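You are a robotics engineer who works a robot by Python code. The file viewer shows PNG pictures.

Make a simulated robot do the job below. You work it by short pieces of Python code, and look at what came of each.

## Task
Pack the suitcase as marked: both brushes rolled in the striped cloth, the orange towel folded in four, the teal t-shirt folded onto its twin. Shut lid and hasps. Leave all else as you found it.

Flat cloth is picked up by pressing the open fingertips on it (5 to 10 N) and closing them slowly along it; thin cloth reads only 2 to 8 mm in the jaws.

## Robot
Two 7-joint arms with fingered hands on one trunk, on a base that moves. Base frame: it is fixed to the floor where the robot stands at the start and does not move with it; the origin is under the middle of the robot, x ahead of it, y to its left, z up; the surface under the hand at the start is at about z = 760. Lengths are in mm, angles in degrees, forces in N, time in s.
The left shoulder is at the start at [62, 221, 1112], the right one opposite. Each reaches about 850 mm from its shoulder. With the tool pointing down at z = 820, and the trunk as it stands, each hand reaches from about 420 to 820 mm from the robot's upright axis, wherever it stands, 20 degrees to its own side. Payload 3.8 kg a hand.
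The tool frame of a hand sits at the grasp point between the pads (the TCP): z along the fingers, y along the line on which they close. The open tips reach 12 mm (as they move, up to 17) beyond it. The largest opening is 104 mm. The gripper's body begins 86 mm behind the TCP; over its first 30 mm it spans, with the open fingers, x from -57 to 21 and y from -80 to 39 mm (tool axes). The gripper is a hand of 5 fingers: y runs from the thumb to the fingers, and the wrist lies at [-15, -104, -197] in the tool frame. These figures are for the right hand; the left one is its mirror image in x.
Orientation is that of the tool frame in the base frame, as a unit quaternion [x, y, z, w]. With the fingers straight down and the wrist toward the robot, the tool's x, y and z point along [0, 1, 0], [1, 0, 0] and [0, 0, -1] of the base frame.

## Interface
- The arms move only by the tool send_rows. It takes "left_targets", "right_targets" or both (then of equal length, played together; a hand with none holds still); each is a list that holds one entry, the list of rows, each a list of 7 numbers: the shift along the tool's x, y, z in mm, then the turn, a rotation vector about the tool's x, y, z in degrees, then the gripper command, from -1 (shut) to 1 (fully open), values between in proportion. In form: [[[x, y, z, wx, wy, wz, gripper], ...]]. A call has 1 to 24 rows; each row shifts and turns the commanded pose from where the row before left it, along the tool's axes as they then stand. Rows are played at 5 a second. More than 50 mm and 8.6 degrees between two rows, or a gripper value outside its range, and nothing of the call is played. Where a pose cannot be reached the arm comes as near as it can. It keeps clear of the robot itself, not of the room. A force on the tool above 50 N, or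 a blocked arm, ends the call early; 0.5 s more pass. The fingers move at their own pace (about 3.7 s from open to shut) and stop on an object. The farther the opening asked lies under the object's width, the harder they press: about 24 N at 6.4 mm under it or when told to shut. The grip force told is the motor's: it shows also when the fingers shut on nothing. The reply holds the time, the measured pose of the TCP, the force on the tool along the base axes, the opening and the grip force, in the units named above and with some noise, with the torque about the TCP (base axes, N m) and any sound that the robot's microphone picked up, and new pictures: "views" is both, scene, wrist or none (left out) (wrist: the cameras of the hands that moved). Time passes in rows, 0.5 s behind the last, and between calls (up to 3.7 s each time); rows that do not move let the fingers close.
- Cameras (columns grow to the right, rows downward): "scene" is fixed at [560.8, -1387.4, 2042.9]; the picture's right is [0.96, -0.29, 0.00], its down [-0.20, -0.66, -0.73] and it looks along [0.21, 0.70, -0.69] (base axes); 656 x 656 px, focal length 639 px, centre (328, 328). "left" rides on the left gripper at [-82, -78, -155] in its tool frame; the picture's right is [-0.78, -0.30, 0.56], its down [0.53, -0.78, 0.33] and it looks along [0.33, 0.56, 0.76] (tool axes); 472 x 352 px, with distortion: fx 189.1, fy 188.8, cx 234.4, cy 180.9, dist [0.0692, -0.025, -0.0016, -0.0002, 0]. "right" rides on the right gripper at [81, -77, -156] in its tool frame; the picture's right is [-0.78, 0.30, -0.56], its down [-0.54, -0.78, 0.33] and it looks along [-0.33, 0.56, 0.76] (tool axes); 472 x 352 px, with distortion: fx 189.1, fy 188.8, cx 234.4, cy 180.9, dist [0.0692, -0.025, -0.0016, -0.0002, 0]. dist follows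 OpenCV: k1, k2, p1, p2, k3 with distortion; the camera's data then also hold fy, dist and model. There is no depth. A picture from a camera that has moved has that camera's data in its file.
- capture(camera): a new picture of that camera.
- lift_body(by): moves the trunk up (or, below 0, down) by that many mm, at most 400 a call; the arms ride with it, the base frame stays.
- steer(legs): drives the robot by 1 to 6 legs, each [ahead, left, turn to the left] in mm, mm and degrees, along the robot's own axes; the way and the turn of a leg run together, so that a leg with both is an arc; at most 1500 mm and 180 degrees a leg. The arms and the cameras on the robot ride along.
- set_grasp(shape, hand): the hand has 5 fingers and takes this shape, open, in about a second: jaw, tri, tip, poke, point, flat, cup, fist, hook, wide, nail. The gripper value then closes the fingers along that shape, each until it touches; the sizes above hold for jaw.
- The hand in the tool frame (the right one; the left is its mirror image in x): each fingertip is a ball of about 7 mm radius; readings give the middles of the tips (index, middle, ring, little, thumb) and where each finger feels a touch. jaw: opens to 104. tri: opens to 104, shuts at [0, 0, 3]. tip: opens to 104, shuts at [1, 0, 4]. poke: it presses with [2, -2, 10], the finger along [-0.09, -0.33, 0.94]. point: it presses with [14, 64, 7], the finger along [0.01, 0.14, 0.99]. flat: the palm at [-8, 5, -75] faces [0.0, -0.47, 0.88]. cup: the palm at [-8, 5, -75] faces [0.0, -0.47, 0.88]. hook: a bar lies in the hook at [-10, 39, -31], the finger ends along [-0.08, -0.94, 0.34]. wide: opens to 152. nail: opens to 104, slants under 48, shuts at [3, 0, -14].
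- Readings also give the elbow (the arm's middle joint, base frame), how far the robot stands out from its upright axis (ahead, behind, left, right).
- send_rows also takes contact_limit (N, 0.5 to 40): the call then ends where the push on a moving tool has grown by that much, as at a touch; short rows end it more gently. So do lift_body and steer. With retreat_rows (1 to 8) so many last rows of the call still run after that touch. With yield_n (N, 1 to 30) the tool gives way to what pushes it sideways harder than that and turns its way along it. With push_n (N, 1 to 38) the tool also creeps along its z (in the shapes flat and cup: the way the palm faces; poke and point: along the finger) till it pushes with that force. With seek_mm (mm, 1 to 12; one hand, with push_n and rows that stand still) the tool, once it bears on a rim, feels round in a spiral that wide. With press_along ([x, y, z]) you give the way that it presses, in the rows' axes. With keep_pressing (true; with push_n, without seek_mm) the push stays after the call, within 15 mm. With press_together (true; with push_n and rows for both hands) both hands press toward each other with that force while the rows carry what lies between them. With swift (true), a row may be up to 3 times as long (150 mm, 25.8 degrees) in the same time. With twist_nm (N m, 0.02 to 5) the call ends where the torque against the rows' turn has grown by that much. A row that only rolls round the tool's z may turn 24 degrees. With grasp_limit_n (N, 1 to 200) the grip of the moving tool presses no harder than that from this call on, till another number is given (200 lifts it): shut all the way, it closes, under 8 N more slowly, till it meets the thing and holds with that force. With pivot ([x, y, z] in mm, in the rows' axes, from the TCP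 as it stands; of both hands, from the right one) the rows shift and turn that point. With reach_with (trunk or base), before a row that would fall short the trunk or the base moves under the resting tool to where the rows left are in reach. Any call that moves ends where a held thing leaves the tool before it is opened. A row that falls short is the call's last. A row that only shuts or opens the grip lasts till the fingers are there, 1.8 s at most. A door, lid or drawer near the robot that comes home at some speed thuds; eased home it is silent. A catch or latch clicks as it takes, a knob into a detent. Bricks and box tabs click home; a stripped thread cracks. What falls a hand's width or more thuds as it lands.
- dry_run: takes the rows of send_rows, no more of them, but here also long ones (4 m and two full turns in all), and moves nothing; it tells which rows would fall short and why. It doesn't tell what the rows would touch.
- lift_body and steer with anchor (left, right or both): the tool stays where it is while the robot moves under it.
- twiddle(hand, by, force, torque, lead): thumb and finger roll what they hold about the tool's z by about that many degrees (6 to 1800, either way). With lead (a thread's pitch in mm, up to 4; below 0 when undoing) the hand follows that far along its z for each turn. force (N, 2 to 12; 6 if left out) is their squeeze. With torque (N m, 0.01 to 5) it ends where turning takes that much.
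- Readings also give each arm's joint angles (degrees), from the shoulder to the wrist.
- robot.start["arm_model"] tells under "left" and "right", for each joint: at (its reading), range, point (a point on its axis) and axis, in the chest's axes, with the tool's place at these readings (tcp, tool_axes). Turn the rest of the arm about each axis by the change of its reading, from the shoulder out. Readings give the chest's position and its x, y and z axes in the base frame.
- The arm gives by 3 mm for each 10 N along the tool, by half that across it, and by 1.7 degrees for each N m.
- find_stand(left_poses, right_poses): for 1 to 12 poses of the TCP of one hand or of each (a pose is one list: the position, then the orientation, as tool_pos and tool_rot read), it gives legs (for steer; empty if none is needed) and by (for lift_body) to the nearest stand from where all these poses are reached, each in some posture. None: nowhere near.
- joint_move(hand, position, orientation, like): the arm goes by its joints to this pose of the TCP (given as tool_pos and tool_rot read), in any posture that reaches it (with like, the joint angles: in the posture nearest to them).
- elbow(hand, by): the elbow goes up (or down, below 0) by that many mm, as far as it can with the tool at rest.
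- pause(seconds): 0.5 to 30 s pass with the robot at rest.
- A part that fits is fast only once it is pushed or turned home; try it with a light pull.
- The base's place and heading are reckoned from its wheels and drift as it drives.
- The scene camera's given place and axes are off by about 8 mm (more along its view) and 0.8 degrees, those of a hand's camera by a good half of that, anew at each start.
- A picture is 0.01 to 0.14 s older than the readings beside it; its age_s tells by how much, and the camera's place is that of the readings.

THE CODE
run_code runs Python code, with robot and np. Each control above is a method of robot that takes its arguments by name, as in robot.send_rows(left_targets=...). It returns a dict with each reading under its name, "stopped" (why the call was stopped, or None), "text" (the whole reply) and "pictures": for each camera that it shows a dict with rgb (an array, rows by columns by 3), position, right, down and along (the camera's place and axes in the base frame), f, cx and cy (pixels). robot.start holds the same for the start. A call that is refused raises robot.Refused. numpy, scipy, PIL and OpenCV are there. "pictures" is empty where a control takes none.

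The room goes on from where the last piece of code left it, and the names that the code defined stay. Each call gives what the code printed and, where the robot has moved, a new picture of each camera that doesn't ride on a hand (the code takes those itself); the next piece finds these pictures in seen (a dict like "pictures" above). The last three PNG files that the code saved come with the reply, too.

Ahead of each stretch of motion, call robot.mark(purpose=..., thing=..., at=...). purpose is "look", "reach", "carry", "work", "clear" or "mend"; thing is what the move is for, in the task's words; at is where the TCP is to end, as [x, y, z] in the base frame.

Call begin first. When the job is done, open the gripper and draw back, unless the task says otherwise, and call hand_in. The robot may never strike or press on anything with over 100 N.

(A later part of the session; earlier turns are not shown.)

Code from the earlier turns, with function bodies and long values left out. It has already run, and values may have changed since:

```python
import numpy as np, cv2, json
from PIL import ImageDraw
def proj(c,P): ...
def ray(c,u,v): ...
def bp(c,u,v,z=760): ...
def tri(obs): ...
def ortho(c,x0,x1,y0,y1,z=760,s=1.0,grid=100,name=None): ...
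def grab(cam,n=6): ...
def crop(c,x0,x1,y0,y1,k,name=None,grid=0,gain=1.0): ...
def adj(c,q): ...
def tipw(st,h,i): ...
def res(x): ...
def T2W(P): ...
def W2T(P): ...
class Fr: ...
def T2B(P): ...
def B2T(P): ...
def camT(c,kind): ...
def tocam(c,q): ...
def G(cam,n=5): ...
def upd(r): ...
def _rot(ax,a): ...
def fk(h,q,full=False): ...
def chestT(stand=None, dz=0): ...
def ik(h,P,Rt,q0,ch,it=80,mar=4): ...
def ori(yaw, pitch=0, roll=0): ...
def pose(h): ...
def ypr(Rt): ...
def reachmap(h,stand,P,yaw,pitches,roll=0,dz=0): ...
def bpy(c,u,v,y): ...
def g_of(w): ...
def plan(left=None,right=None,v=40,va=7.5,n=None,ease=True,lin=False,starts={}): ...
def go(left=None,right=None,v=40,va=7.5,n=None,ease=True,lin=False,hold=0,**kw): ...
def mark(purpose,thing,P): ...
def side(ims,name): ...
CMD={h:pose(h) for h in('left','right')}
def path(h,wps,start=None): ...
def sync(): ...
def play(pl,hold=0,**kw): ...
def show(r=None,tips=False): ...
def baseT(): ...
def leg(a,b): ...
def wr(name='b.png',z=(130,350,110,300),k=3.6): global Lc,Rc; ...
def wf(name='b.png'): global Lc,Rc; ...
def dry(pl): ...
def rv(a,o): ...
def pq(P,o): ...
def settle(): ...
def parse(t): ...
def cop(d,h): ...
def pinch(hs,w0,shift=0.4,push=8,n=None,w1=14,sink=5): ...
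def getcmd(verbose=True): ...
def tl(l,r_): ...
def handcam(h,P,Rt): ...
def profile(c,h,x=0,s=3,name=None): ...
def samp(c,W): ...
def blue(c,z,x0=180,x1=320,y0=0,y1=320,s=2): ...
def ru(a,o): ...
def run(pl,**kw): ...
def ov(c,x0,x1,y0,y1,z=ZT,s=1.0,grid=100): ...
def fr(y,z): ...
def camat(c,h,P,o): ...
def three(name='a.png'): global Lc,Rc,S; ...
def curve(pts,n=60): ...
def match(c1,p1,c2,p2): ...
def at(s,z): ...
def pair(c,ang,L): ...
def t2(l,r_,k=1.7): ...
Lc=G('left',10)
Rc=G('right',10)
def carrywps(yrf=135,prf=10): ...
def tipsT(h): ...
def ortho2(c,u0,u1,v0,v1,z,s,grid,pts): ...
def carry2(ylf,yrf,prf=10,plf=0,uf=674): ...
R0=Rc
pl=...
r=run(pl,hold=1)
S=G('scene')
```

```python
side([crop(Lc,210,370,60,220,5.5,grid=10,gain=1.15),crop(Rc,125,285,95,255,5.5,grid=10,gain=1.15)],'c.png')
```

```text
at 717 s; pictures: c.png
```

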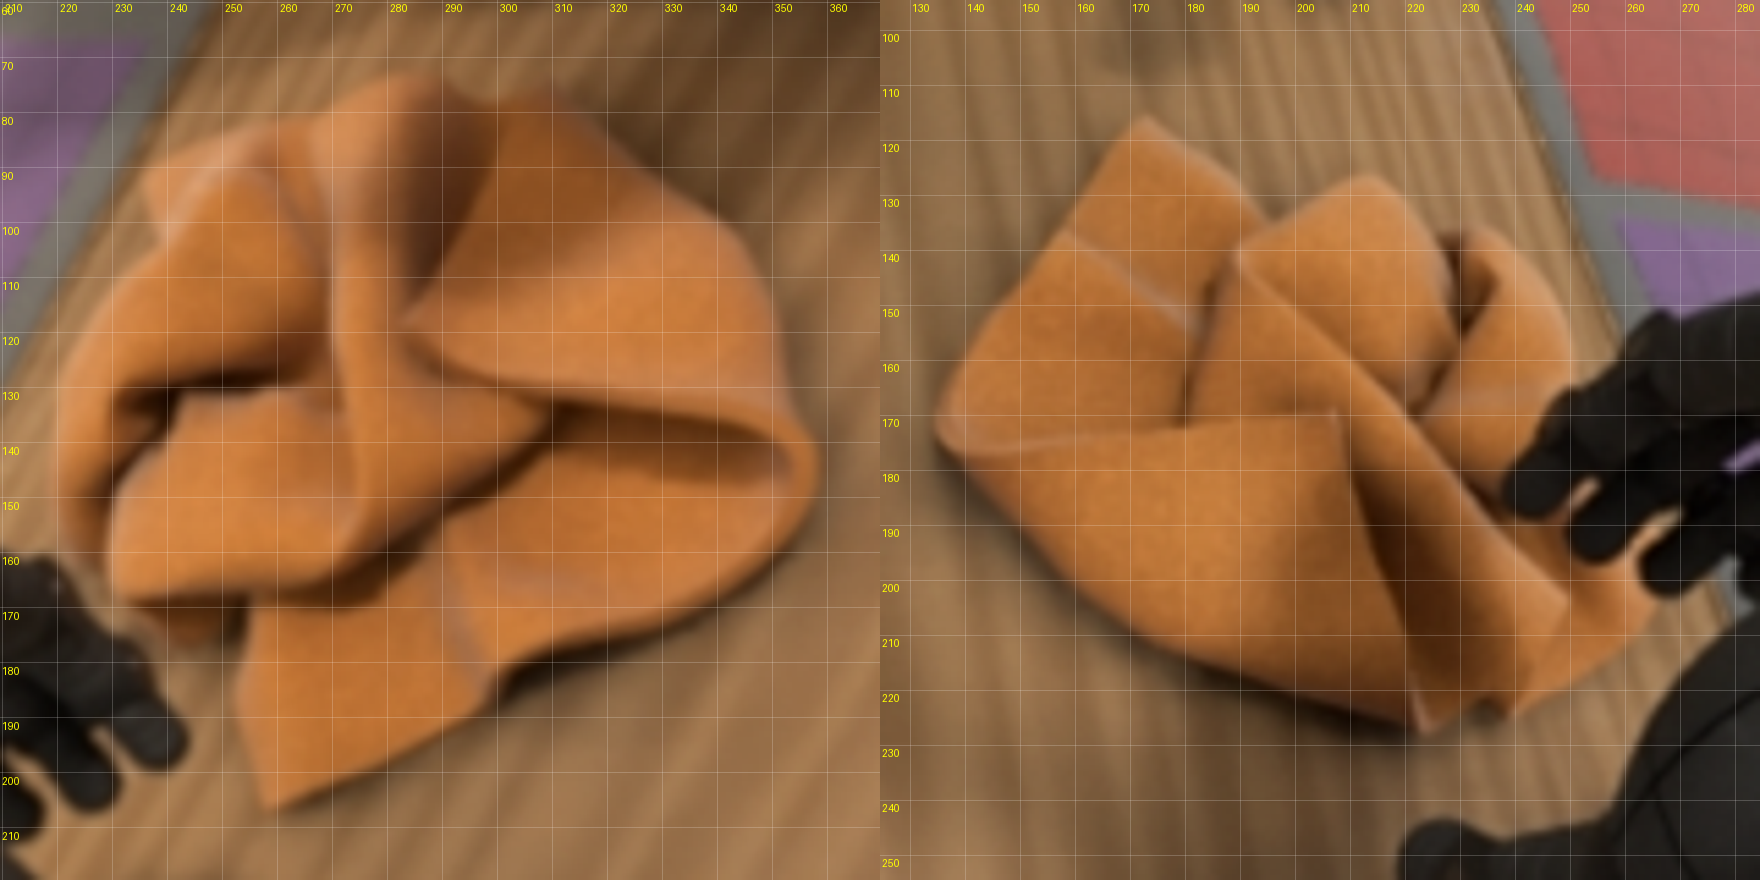

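```python
print('C',tri([(Lc,282,118),(Rc,207.5,168.5)]),tri([(R0,135.5,120),(Rc,207.5,168.5)]),tri([(S,317,361.5),(Rc,207.5,168.5)]))
print('A',tri([(Lc,258,207),(Rc,173,115.5)]),bp(Lc,258,207,765),bp(Rc,173,115.5,765))
print('front bend',tri([(Lc,358,143),(Rc,134.5,172)]))
print('ridge at edge',tri([(Lc,299,181),(Rc,158,136)]))
print('right bend',tri([(Lc,300,78),(Rc,224,227)]),tri([(R0,166,184),(Rc,224,227)]))
print('ridge top right',tri([(R0,194,160),(Rc,250,204)]))
print('ridge left',tri([(R0,113,94),(Rc,189,140)]))
print('A edge 2',bp(Lc,252,186,766),bp(Lc,255,168,766))
side([ortho(Lc,300,600,290,590,z=768,s=2.9,grid=20),ortho(Rc,300,600,290,590,z=805,s=2.9,grid=20)],'c.png')
```

```text
C (array([467.9, 394.3, 815.9]), [0.3068612248796352, 0.30686122487969536]) (array([465.5, 397.8, 808.6]), [1.670523572827287, 1.6705235728272838]) (array([467.5, 395.1, 816.1]), [0.49636720873790485, 0.4963672087378945])
A (array([342.2, 384. , 776.2]), [0.5675345769170675, 0.567534576917417]) [341.9 391.2 765. ] [333.2 389.5 765. ]
front bend (array([460. , 296.7, 797.9]), [0.9085091034776241, 0.908509103477579])
ridge at edge (array([398.1, 340.4, 791. ]), [0.1121998496539463, 0.11219984965399646])
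right bend (array([560.6, 422.6, 779.2]), [3.609702823015385, 3.609702823015448]) (array([560.9, 421.5, 772.7]), [1.0408518283236794, 1.0408518283239596])
ridge top right (array([535.9, 473.9, 798.4]), [0.69257514089777, 0.6925751408978739])
ridge left (array([403.3, 389.6, 792.6]), [1.3143652022425414, 1.3143652022422925])
A edge 2 [367.8 419.4 766. ] [398.1 431.5 766. ]
at 717 s; pictures: c.png
```

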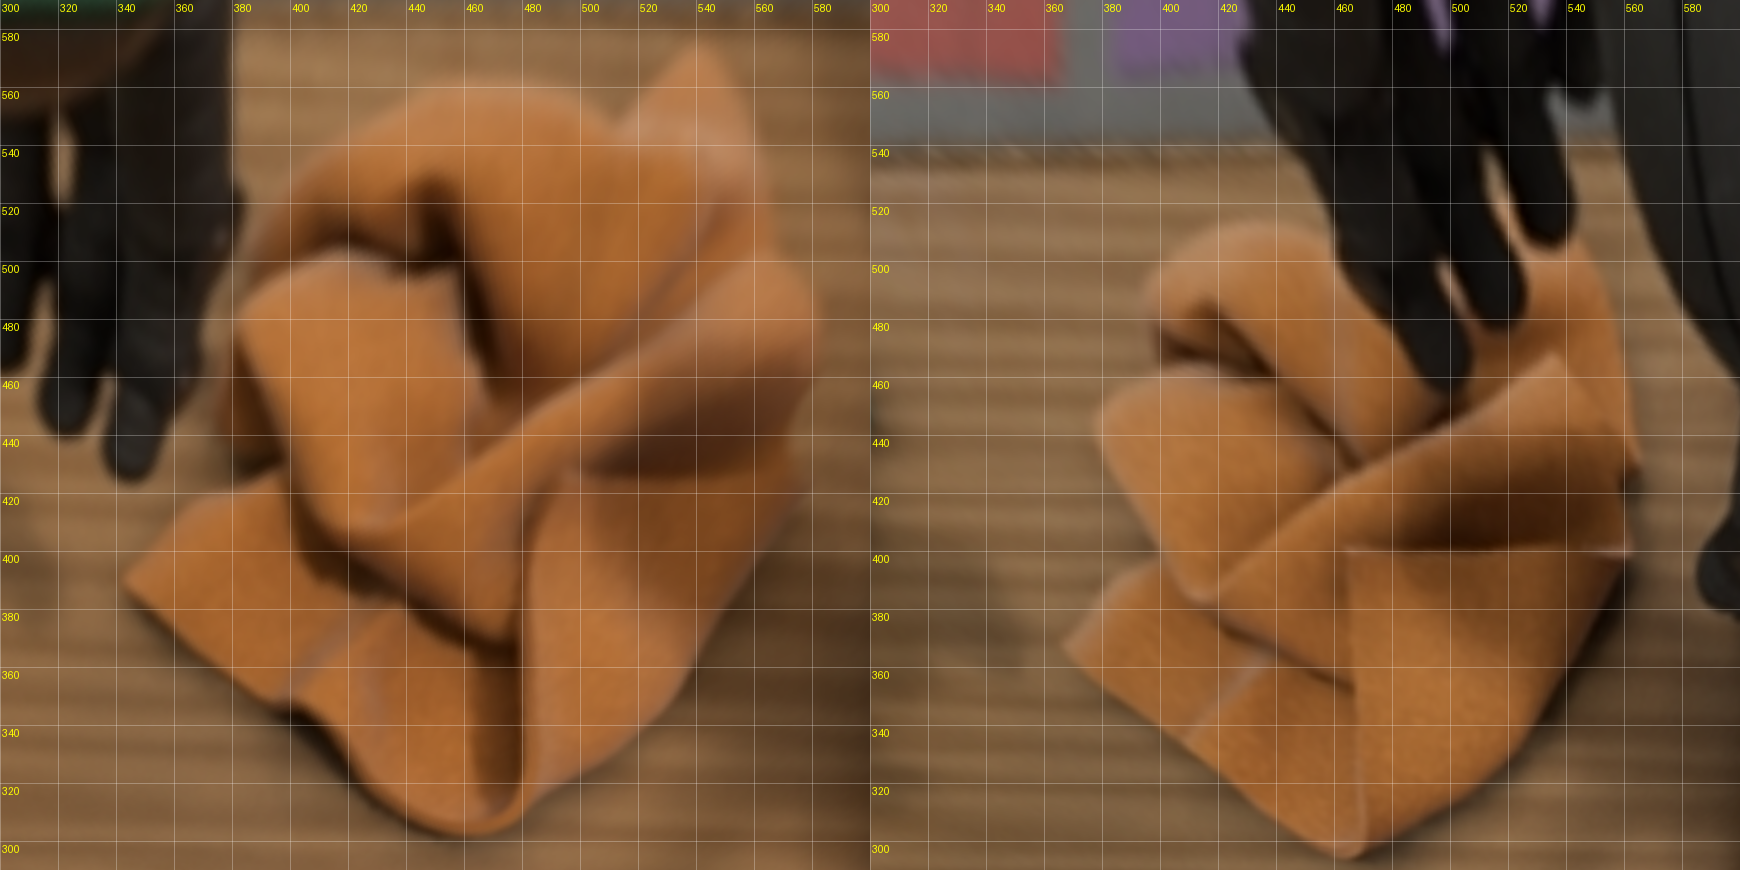

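```python
def tcp_for(pt_tool,P,o):
    Rt=ori(*o);return np.array(P,float)-Rt.apply(pt_tool)
o=(143,-15)
P1=tcp_for((-2,32,4),(449,409,835),o);P2=tcp_for((-2,32,4),(451,407,799),o);print(P1,P2)
mark('reach','orange towel (raised corner)',P2)
pl=plan(right=[(P1+[10,-8,15],(143,-12),50),(P2,o,50)],left=[((312,355,860),(40,0),42),((305,362,850),(25,0),42)],v=25)
r=run(pl,hold=1);show(r);print(tipsT('right'))
wf('b.png');S=G('scene');crop(S,250,390,300,420,8,'a.png',grid=10)
```

```text
[471.7 389.4 847.1] [473.7 387.4 811.1]
!! off by right [-0.8 -1.1 -2.6]
L [303.9 363.1 849.7] ypr [24.9 -0.1  0.1] w 41.2 gf 0.0 F [-0.3 -0.6  0.8] q [111, 31, -77, 61, 104, -70, -35]
R [472.8 386.3 808.5] ypr [142.9 -15.4   0.1] w 49.6 gf 0.1 F [-0.1 -0.2  0.3] q [115, -2, -87, 17, 101, -77, -37]
t 719.6 stopped None {}
[[446.1 399.1 795.7]
 [456.  413.1 796.2]
 [464.9 427.9 798.8]
 [469.5 443.1 810.9]
 [499.  366.9 814.5]]
at 720 s; pictures: scene, b.png, a.png
```

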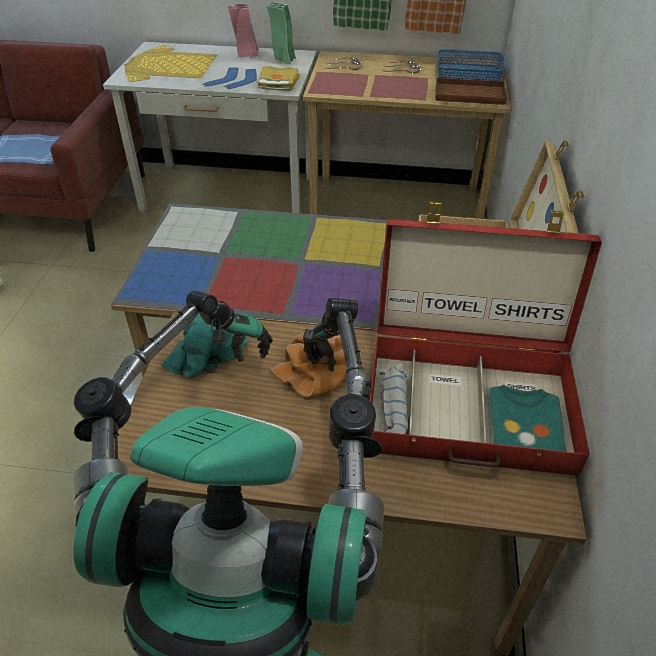

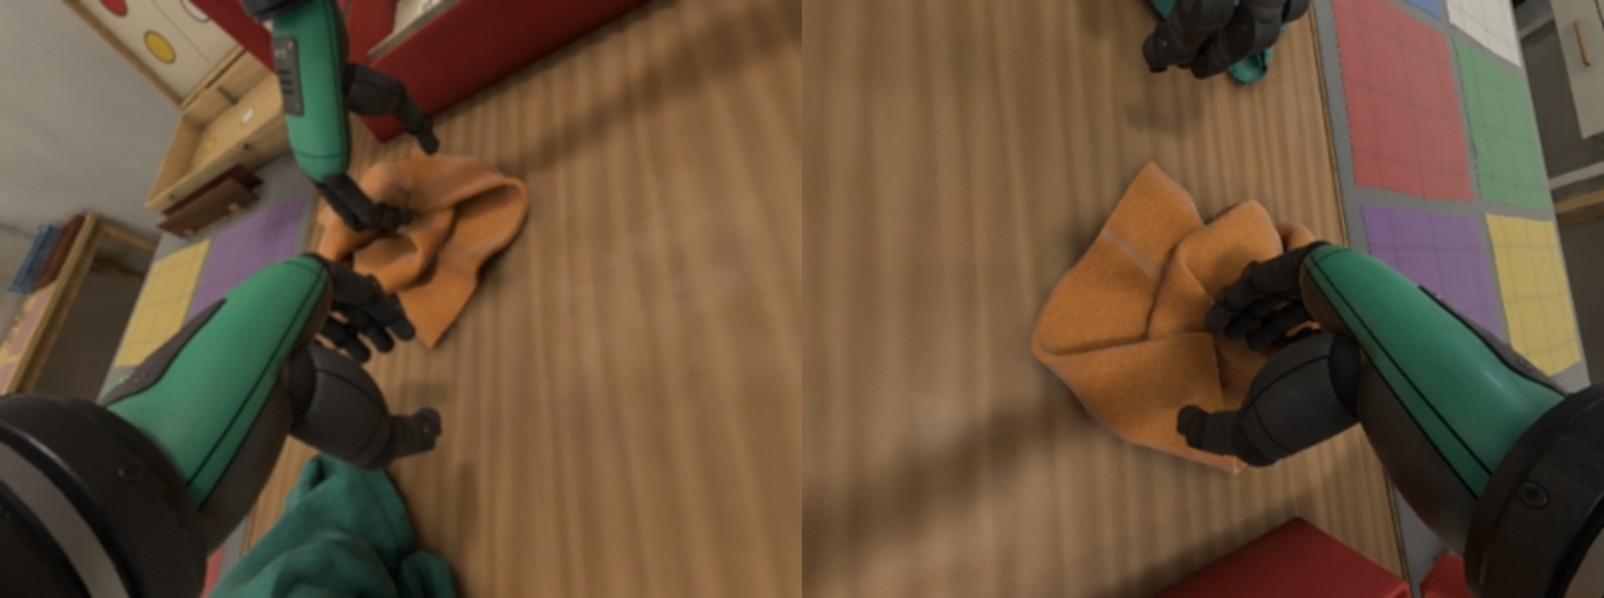

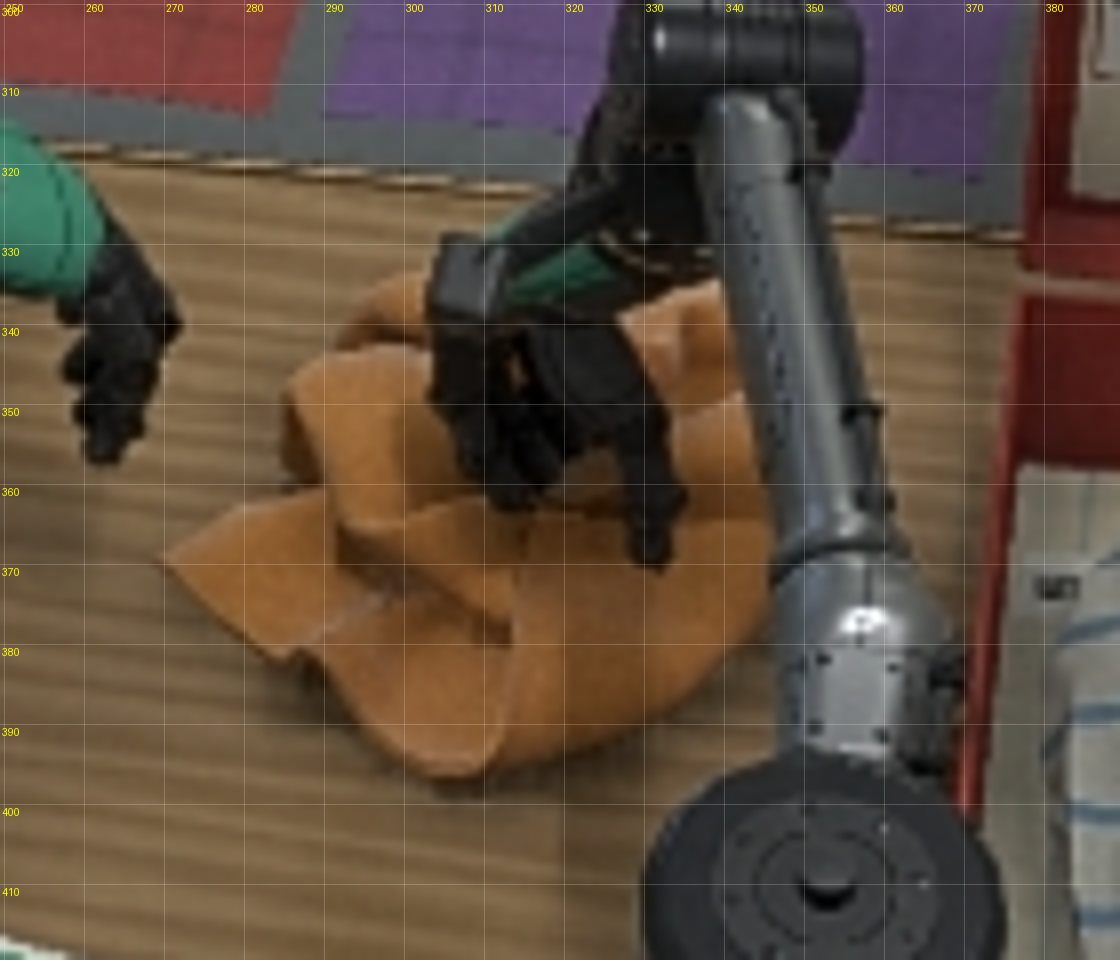

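```python
def cropP(c,x0,x1,y0,y1,k,pts,grid=10,gain=1.2):
    im=crop(c,x0,x1,y0,y1,k,grid=grid,gain=gain);d=ImageDraw.Draw(im)
    for p in pts:
        q=proj(c,np.array(p,float));x=(q[0]-x0+.5)*k;y=(q[1]-y0+.5)*k;d.ellipse([x-5,y-5,x+5,y+5],outline=(0,255,255),width=2)
    return im
tp=tipsT('right')
side([cropP(Lc,200,290,75,165,9.5,tp,gain=1.5),cropP(Rc,200,290,165,255,9.5,tp,gain=1.5)],'c.png')
```

```text
at 720 s; pictures: c.png
```

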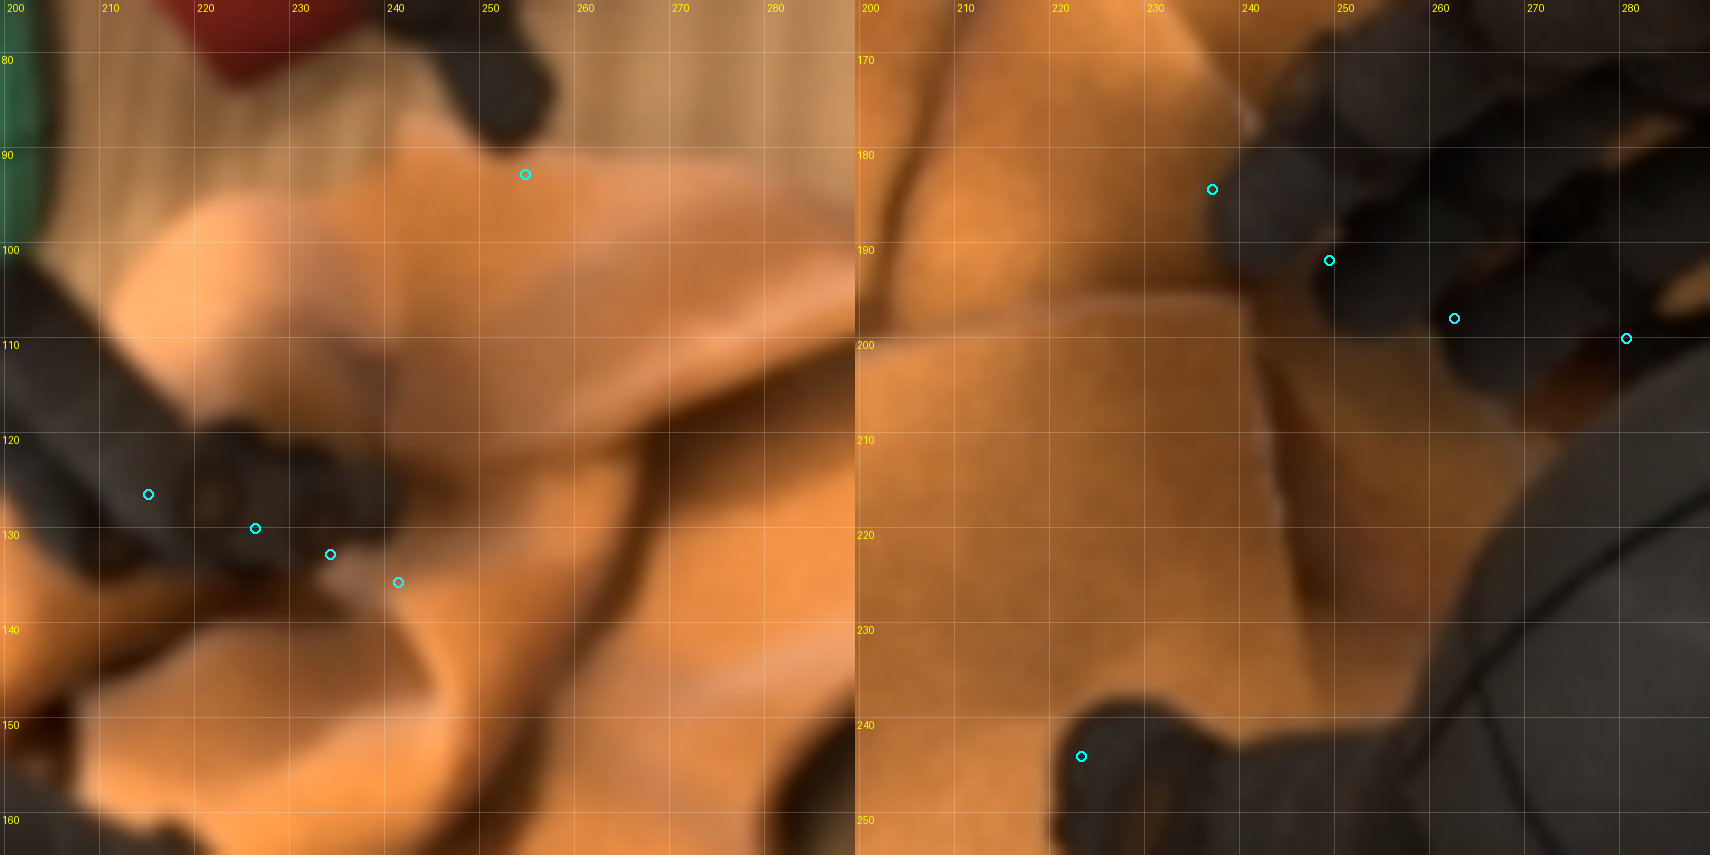

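```python
print('corner',tri([(Lc,238+4,121+8),(Rc,241-5.5,195-2.5)]),tri([(Lc,240+4,122+8),(Rc,241-5.5,195-2.5)]))
print('index',tri([(Lc,236.5+4,127+8),(Rc,243-5.5,187-2.5)]),tp[0])
print(tri([(R0,135.5-5.5,120-2.5),(Rc,241-5.5,195-2.5)]))
```

```text
corner (array([454.4, 394.6, 800.2]), [0.9898135114275288, 0.9898135114274396]) (array([454.6, 394.7, 796.7]), [0.48827285830738887, 0.4882728583072937])
index (array([446.2, 398.9, 797.8]), [0.48220030836977, 0.4822003083697141]) [446.1 399.1 795.7]
(array([454.6, 394.3, 799.2]), [0.33426065799827515, 0.3342606579983955])
at 720 s; pictures: none, as the robot has not moved
```

```python
P0=CMD['right'][0].copy();d=np.array([np.cos(np.radians(-37)),np.sin(np.radians(-37)),0])
xr=np.array([np.cos(np.radians(233)),np.sin(np.radians(233)),0])
r=go(right=[(P0+[0,0,-10]+xr*4,None,50),(P0+[0,0,-11]+xr*5+d*14,None,50)],v=7,ease=False,hold=1);show(r)
wf('b.png');tp=tipsT('right')
side([cropP(Lc,200,290,75,165,9.5,tp,gain=1.5),cropP(Rc,200,290,165,255,9.5,tp,gain=1.5)],'c.png')
```

```text
L [303.8 363.1 849.8] ypr [24.9 -0.1  0.1] w 41.2 gf 0.0 F [-0.3 -0.5  0.5] q [111, 31, -77, 61, 104, -70, -34]
R [481.5 375.8 798. ] ypr [142.8 -15.3  -0. ] w 49.6 gf 0.1 F [0.  0.1 0.6] q [113, 8, -88, 35, 100, -75, -30]
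t 721.1 stopped None {}
at 721 s; pictures: scene, b.png, c.png
```

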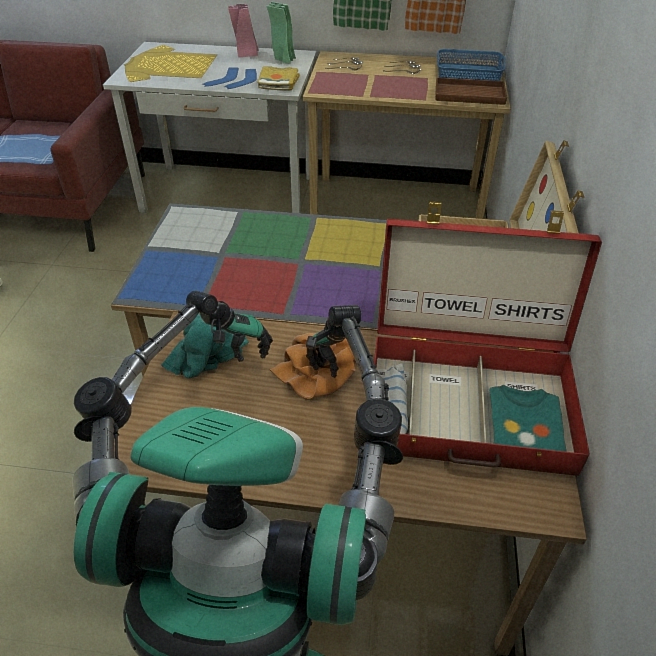

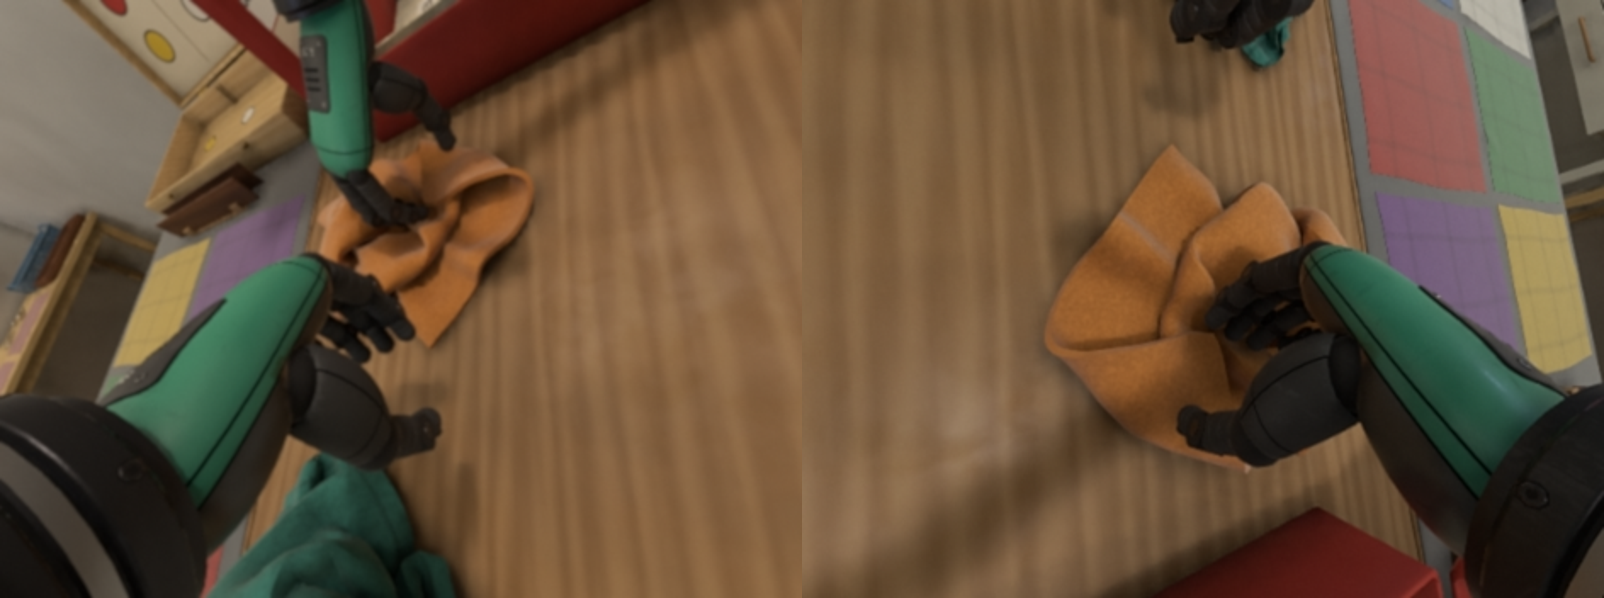

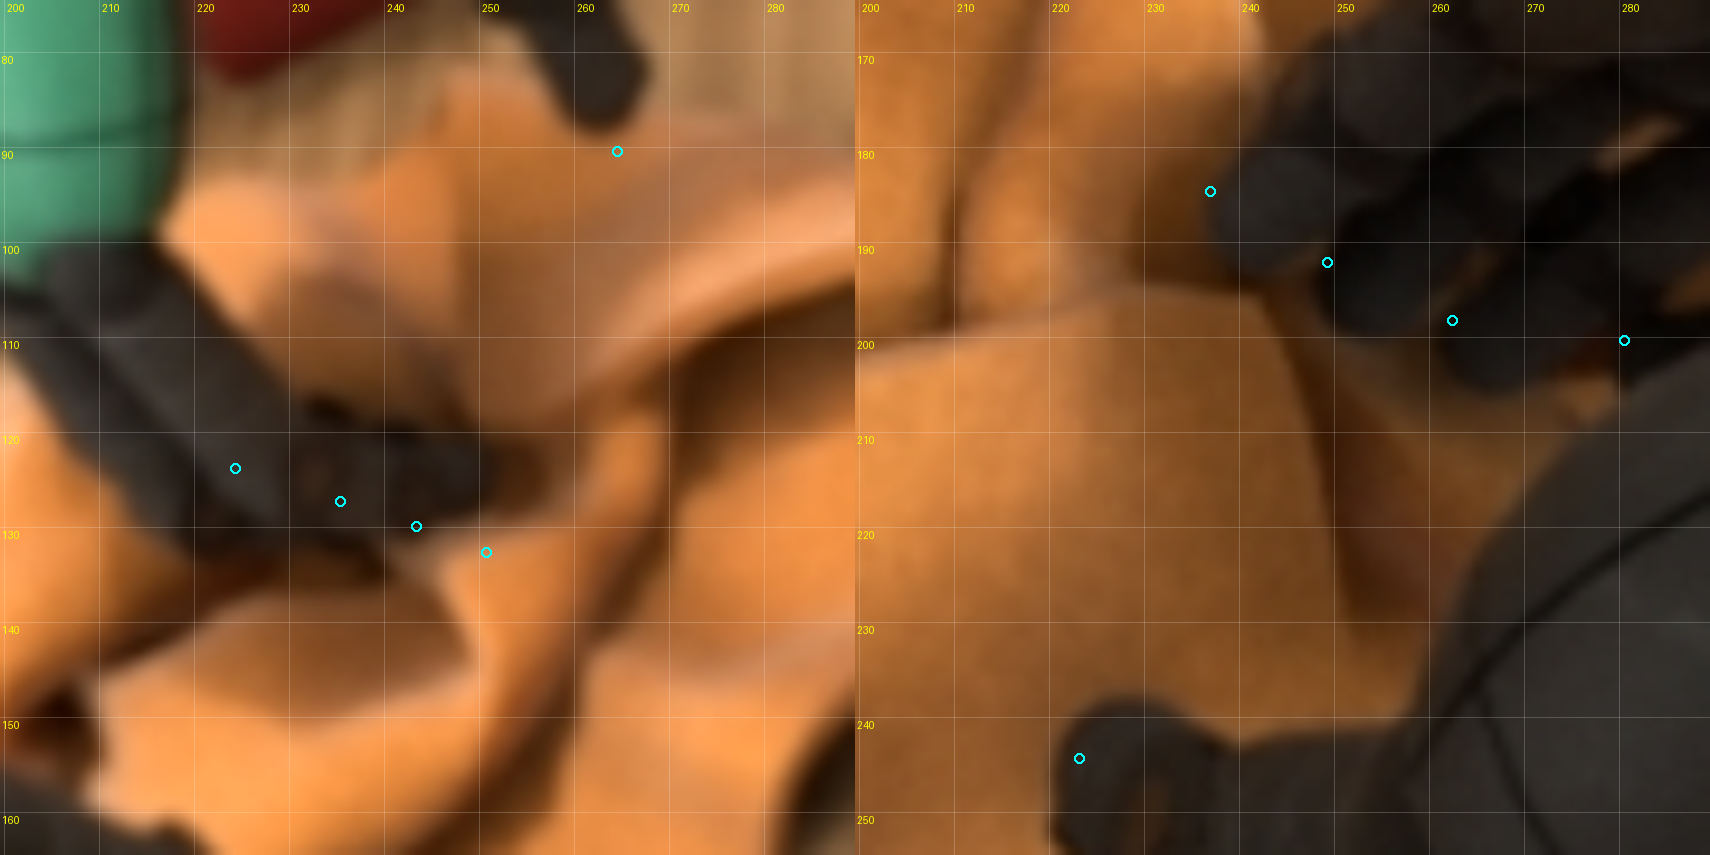

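```python
side([crop(Lc,220,330,70,180,7.5,grid=10,gain=1.3),crop(Rc,135,275,130,270,5.9,grid=10,gain=1.3)],'c.png')
for nm,l,r_ in [('bend',(314,105),(143,197)),('edge mid',(280,103),(195,203)),('fold tip',(269,118),(210,197))]:
    print(nm,tri([(Lc,l[0]+4,l[1]+8),(Rc,r_[0]-5.5,r_[1]-2.5)]))
ortho(Rc,380,600,270,450,z=792,s=5,grid=20,name='a.png')
```

```text
bend (array([453.8, 291.6, 779.8]), [1.7600671463821016, 1.7600671463821036])
edge mid (array([464.7, 331.8, 794.5]), [1.370177286383368, 1.37017728638335])
fold tip (array([460.9, 354.4, 775.8]), [0.2544987222514768, 0.2544987222514921])
at 721 s; pictures: c.png, a.png
```

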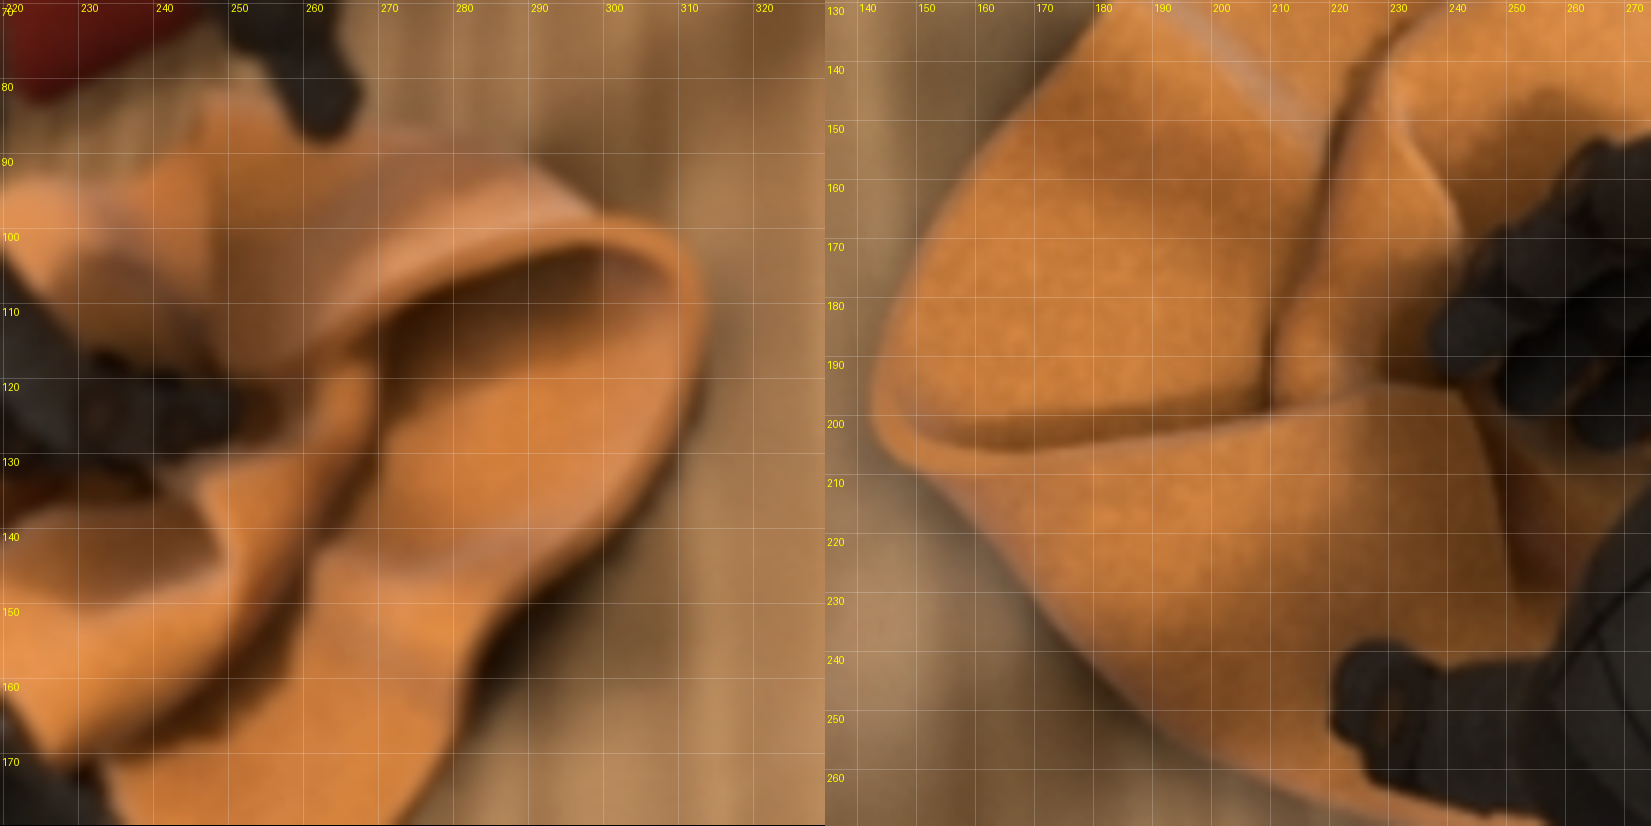

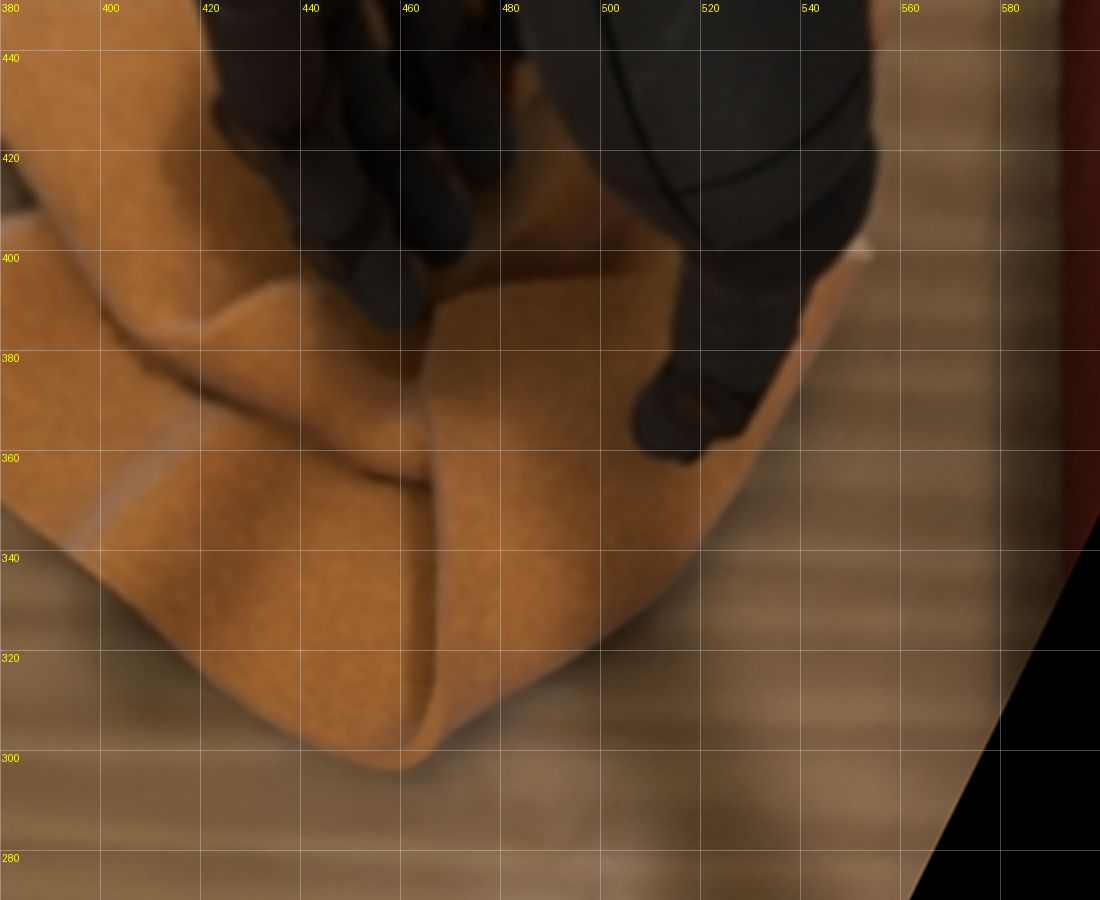

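```python
print(ori(170,-22,10).apply([[6,32,4],[-11,32,4],[-28,33,0],[0,-32,3]]))
idx=(6,32,4)
W=[]
for P,o in [((446,378,808),(150,-17,0)),((438,335,802),(168,-22,6)),((440,322,778),(170,-22,8))]:
    W.append((tcp_for(idx,P,o),o,50))
print([w[0] for w in W]);print(dry(plan(right=W,v=20)))
```

```text
[[-29.2  -3.6 -14.4]
 [-26.3  12.9 -17.4]
 [-25.7  30.4 -17. ]
 [ 30.6  -3.8   9.1]]
[array([474.5, 368.5, 821.2]), array([467.1, 336.6, 817. ]), array([469.2, 325.1, 792.7])]
right hand would fall short: row 4 (row 4: joint 4 at its end (1 is at the shoulder); short by 4.0 mm and 3.0 degrees; another posture of the arm reaches the last pose; with reach_with the robot looks for a place from which the rows are in reach)
at 721 s; pictures: scene
```

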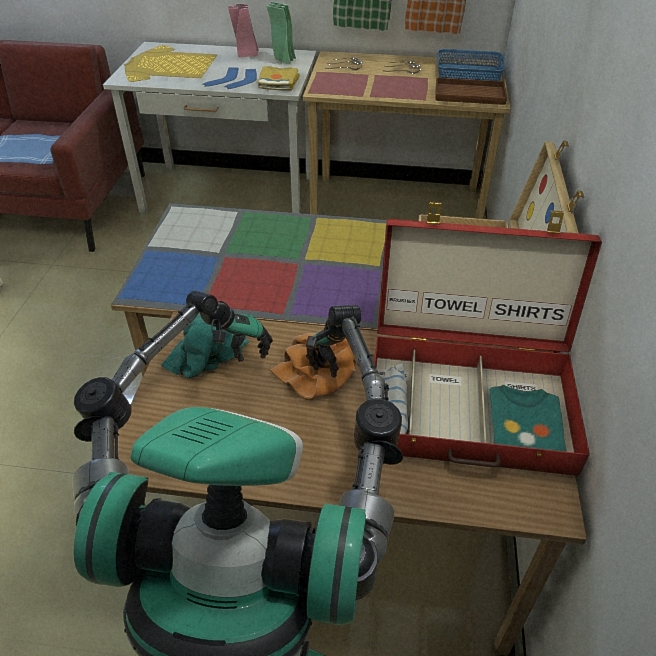

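```python
W=[]
for P,o in [((446,378,808),(150,-16,-4)),((438,337,802),(166,-22,-12)),((441,324,777),(168,-24,-14))]:
    W.append((tcp_for(idx,P,o),o,50))
o=(168,-24,-14);W2=[(tcp_for(idx,(474,325,778),o),o,50)]
mark('reach','orange towel (flap with the corner)',W2[0][0])
print(dry(plan(right=W+W2,v=20)))
r=run(plan(right=W+W2,v=15),hold=1);show(r)
wf('b.png');tp=tipsT('right');print(tp)
side([crop(Lc,220,330,60,170,7.5,grid=10,gain=1.3),crop(Rc,170,310,130,270,5.9,grid=10,gain=1.3)],'c.png')
```

```text
every row is in reach
L [304.1 363.  850. ] ypr [24.9 -0.1  0.1] w 41.2 gf 0.1 F [-0.4 -0.5  0.4] q [111, 31, -77, 61, 104, -70, -34]
R [501.1 321.6 794. ] ypr [168.  -24.2 -13.7] w 49.6 gf 0.3 F [-0.2 -0.3  0.1] q [115, 25, -91, 72, 89, -74, -34]
t 723.3 stopped None {}
[[474.6 325.5 775.9]
 [477.4 341.8 780.5]
 [478.6 358.1 786.8]
 [473.9 371.1 801.2]
 [531.2 312.8 804.6]]
at 723 s; pictures: scene, b.png, c.png
```

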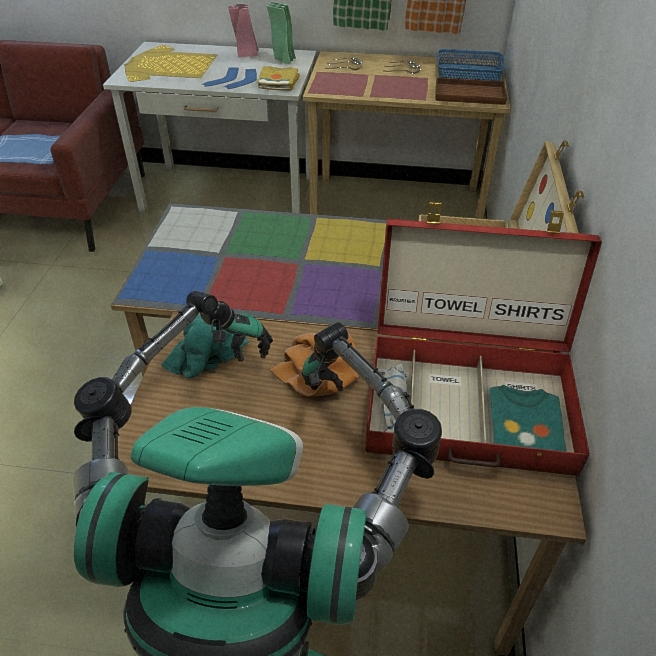

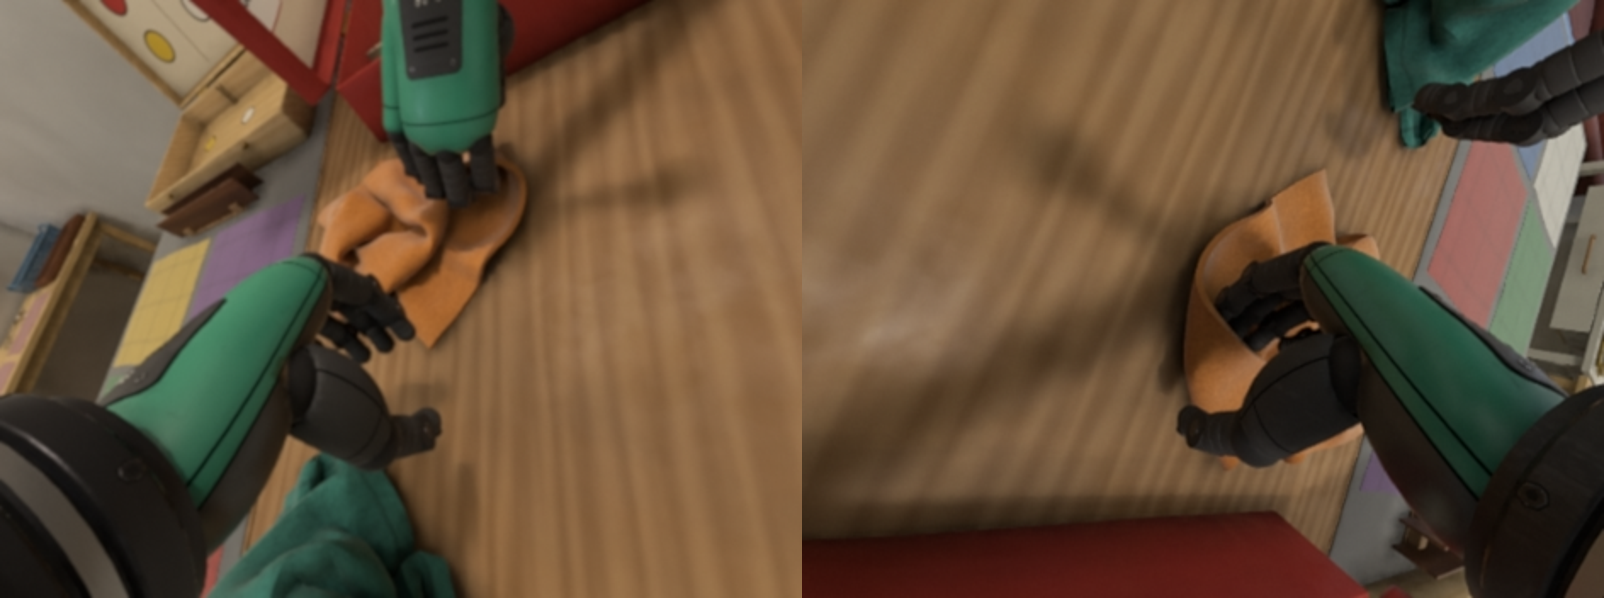

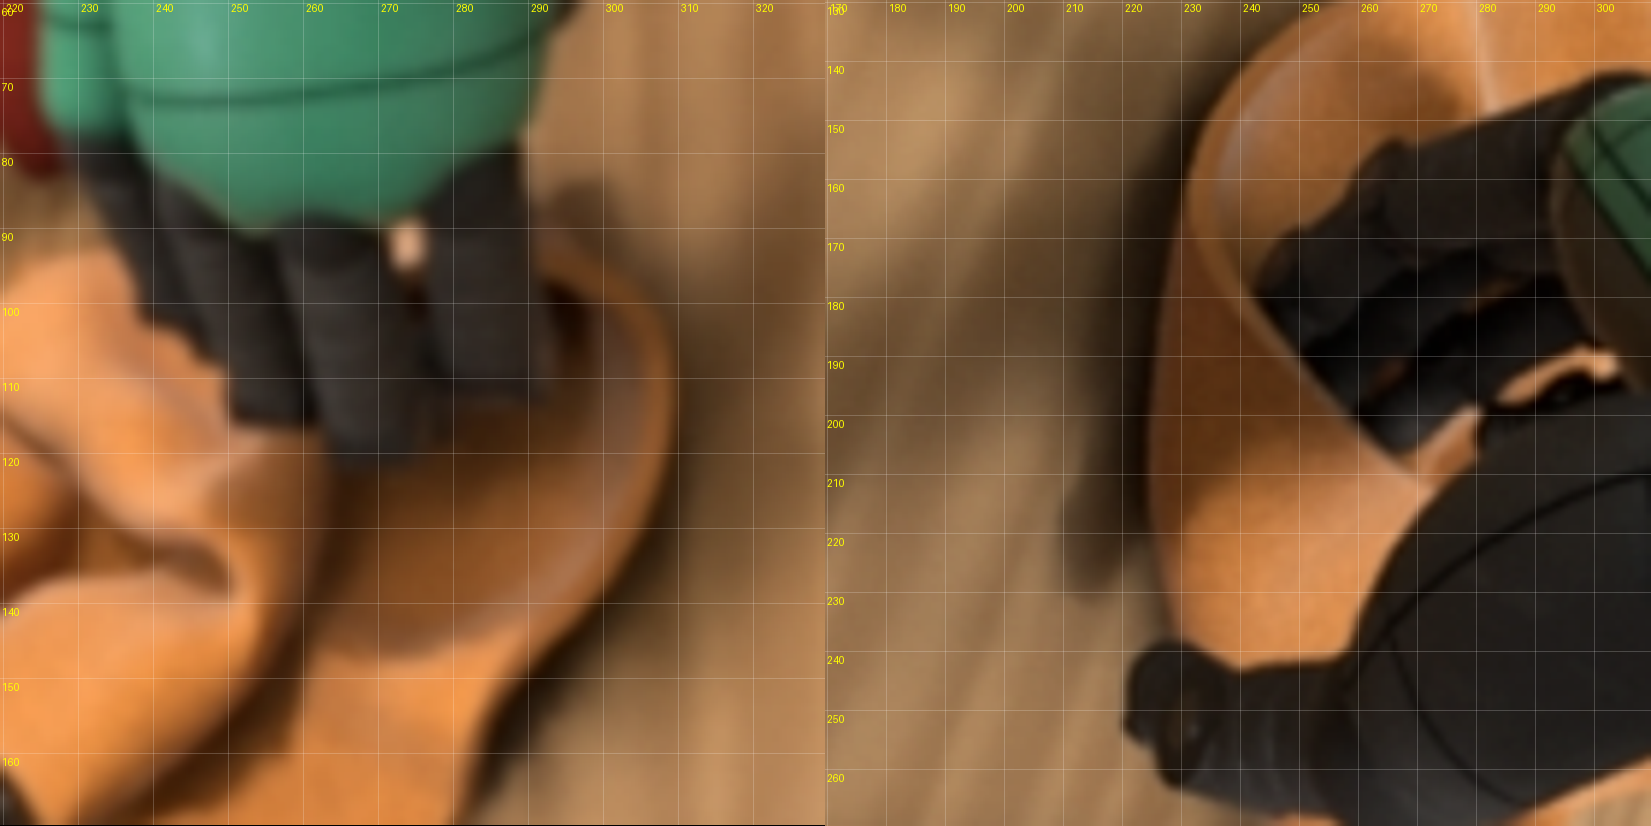

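```python
W=[]
for P,o in [((488,328,785),(166,-24,-13)),((501,337,803),(160,-24,-10)),((511,349,820),(152,-20,-6))]:
    W.append((tcp_for(idx,P,o),o,50))
r=run(plan(right=W,v=11),hold=1);show(r)
wf('b.png');tp=tipsT('right');print(tp)
side([crop(Lc,200,330,30,160,6.3,grid=10,gain=1.3),crop(Rc,170,310,130,270,5.9,grid=10,gain=1.3)],'c.png')
```

```text
L [303.9 363.  849.8] ypr [24.9 -0.1  0.1] w 41.2 gf 0.1 F [-0.4 -0.5  0.5] q [111, 31, -77, 61, 104, -70, -34]
R [537.5 339.9 833.8] ypr [151.9 -20.4  -5.7] w 49.6 gf 0.0 F [-0.1 -0.2 -0.2] q [116, 23, -86, 58, 94, -81, -30]
t 725.2 stopped None {}
[[510.9 349.2 817.9]
 [518.3 364.4 820.1]
 [524.5 380.3 824.3]
 [525.2 395.4 837.4]
 [565.3 324.3 842.6]]
at 725 s; pictures: scene, b.png, c.png
```

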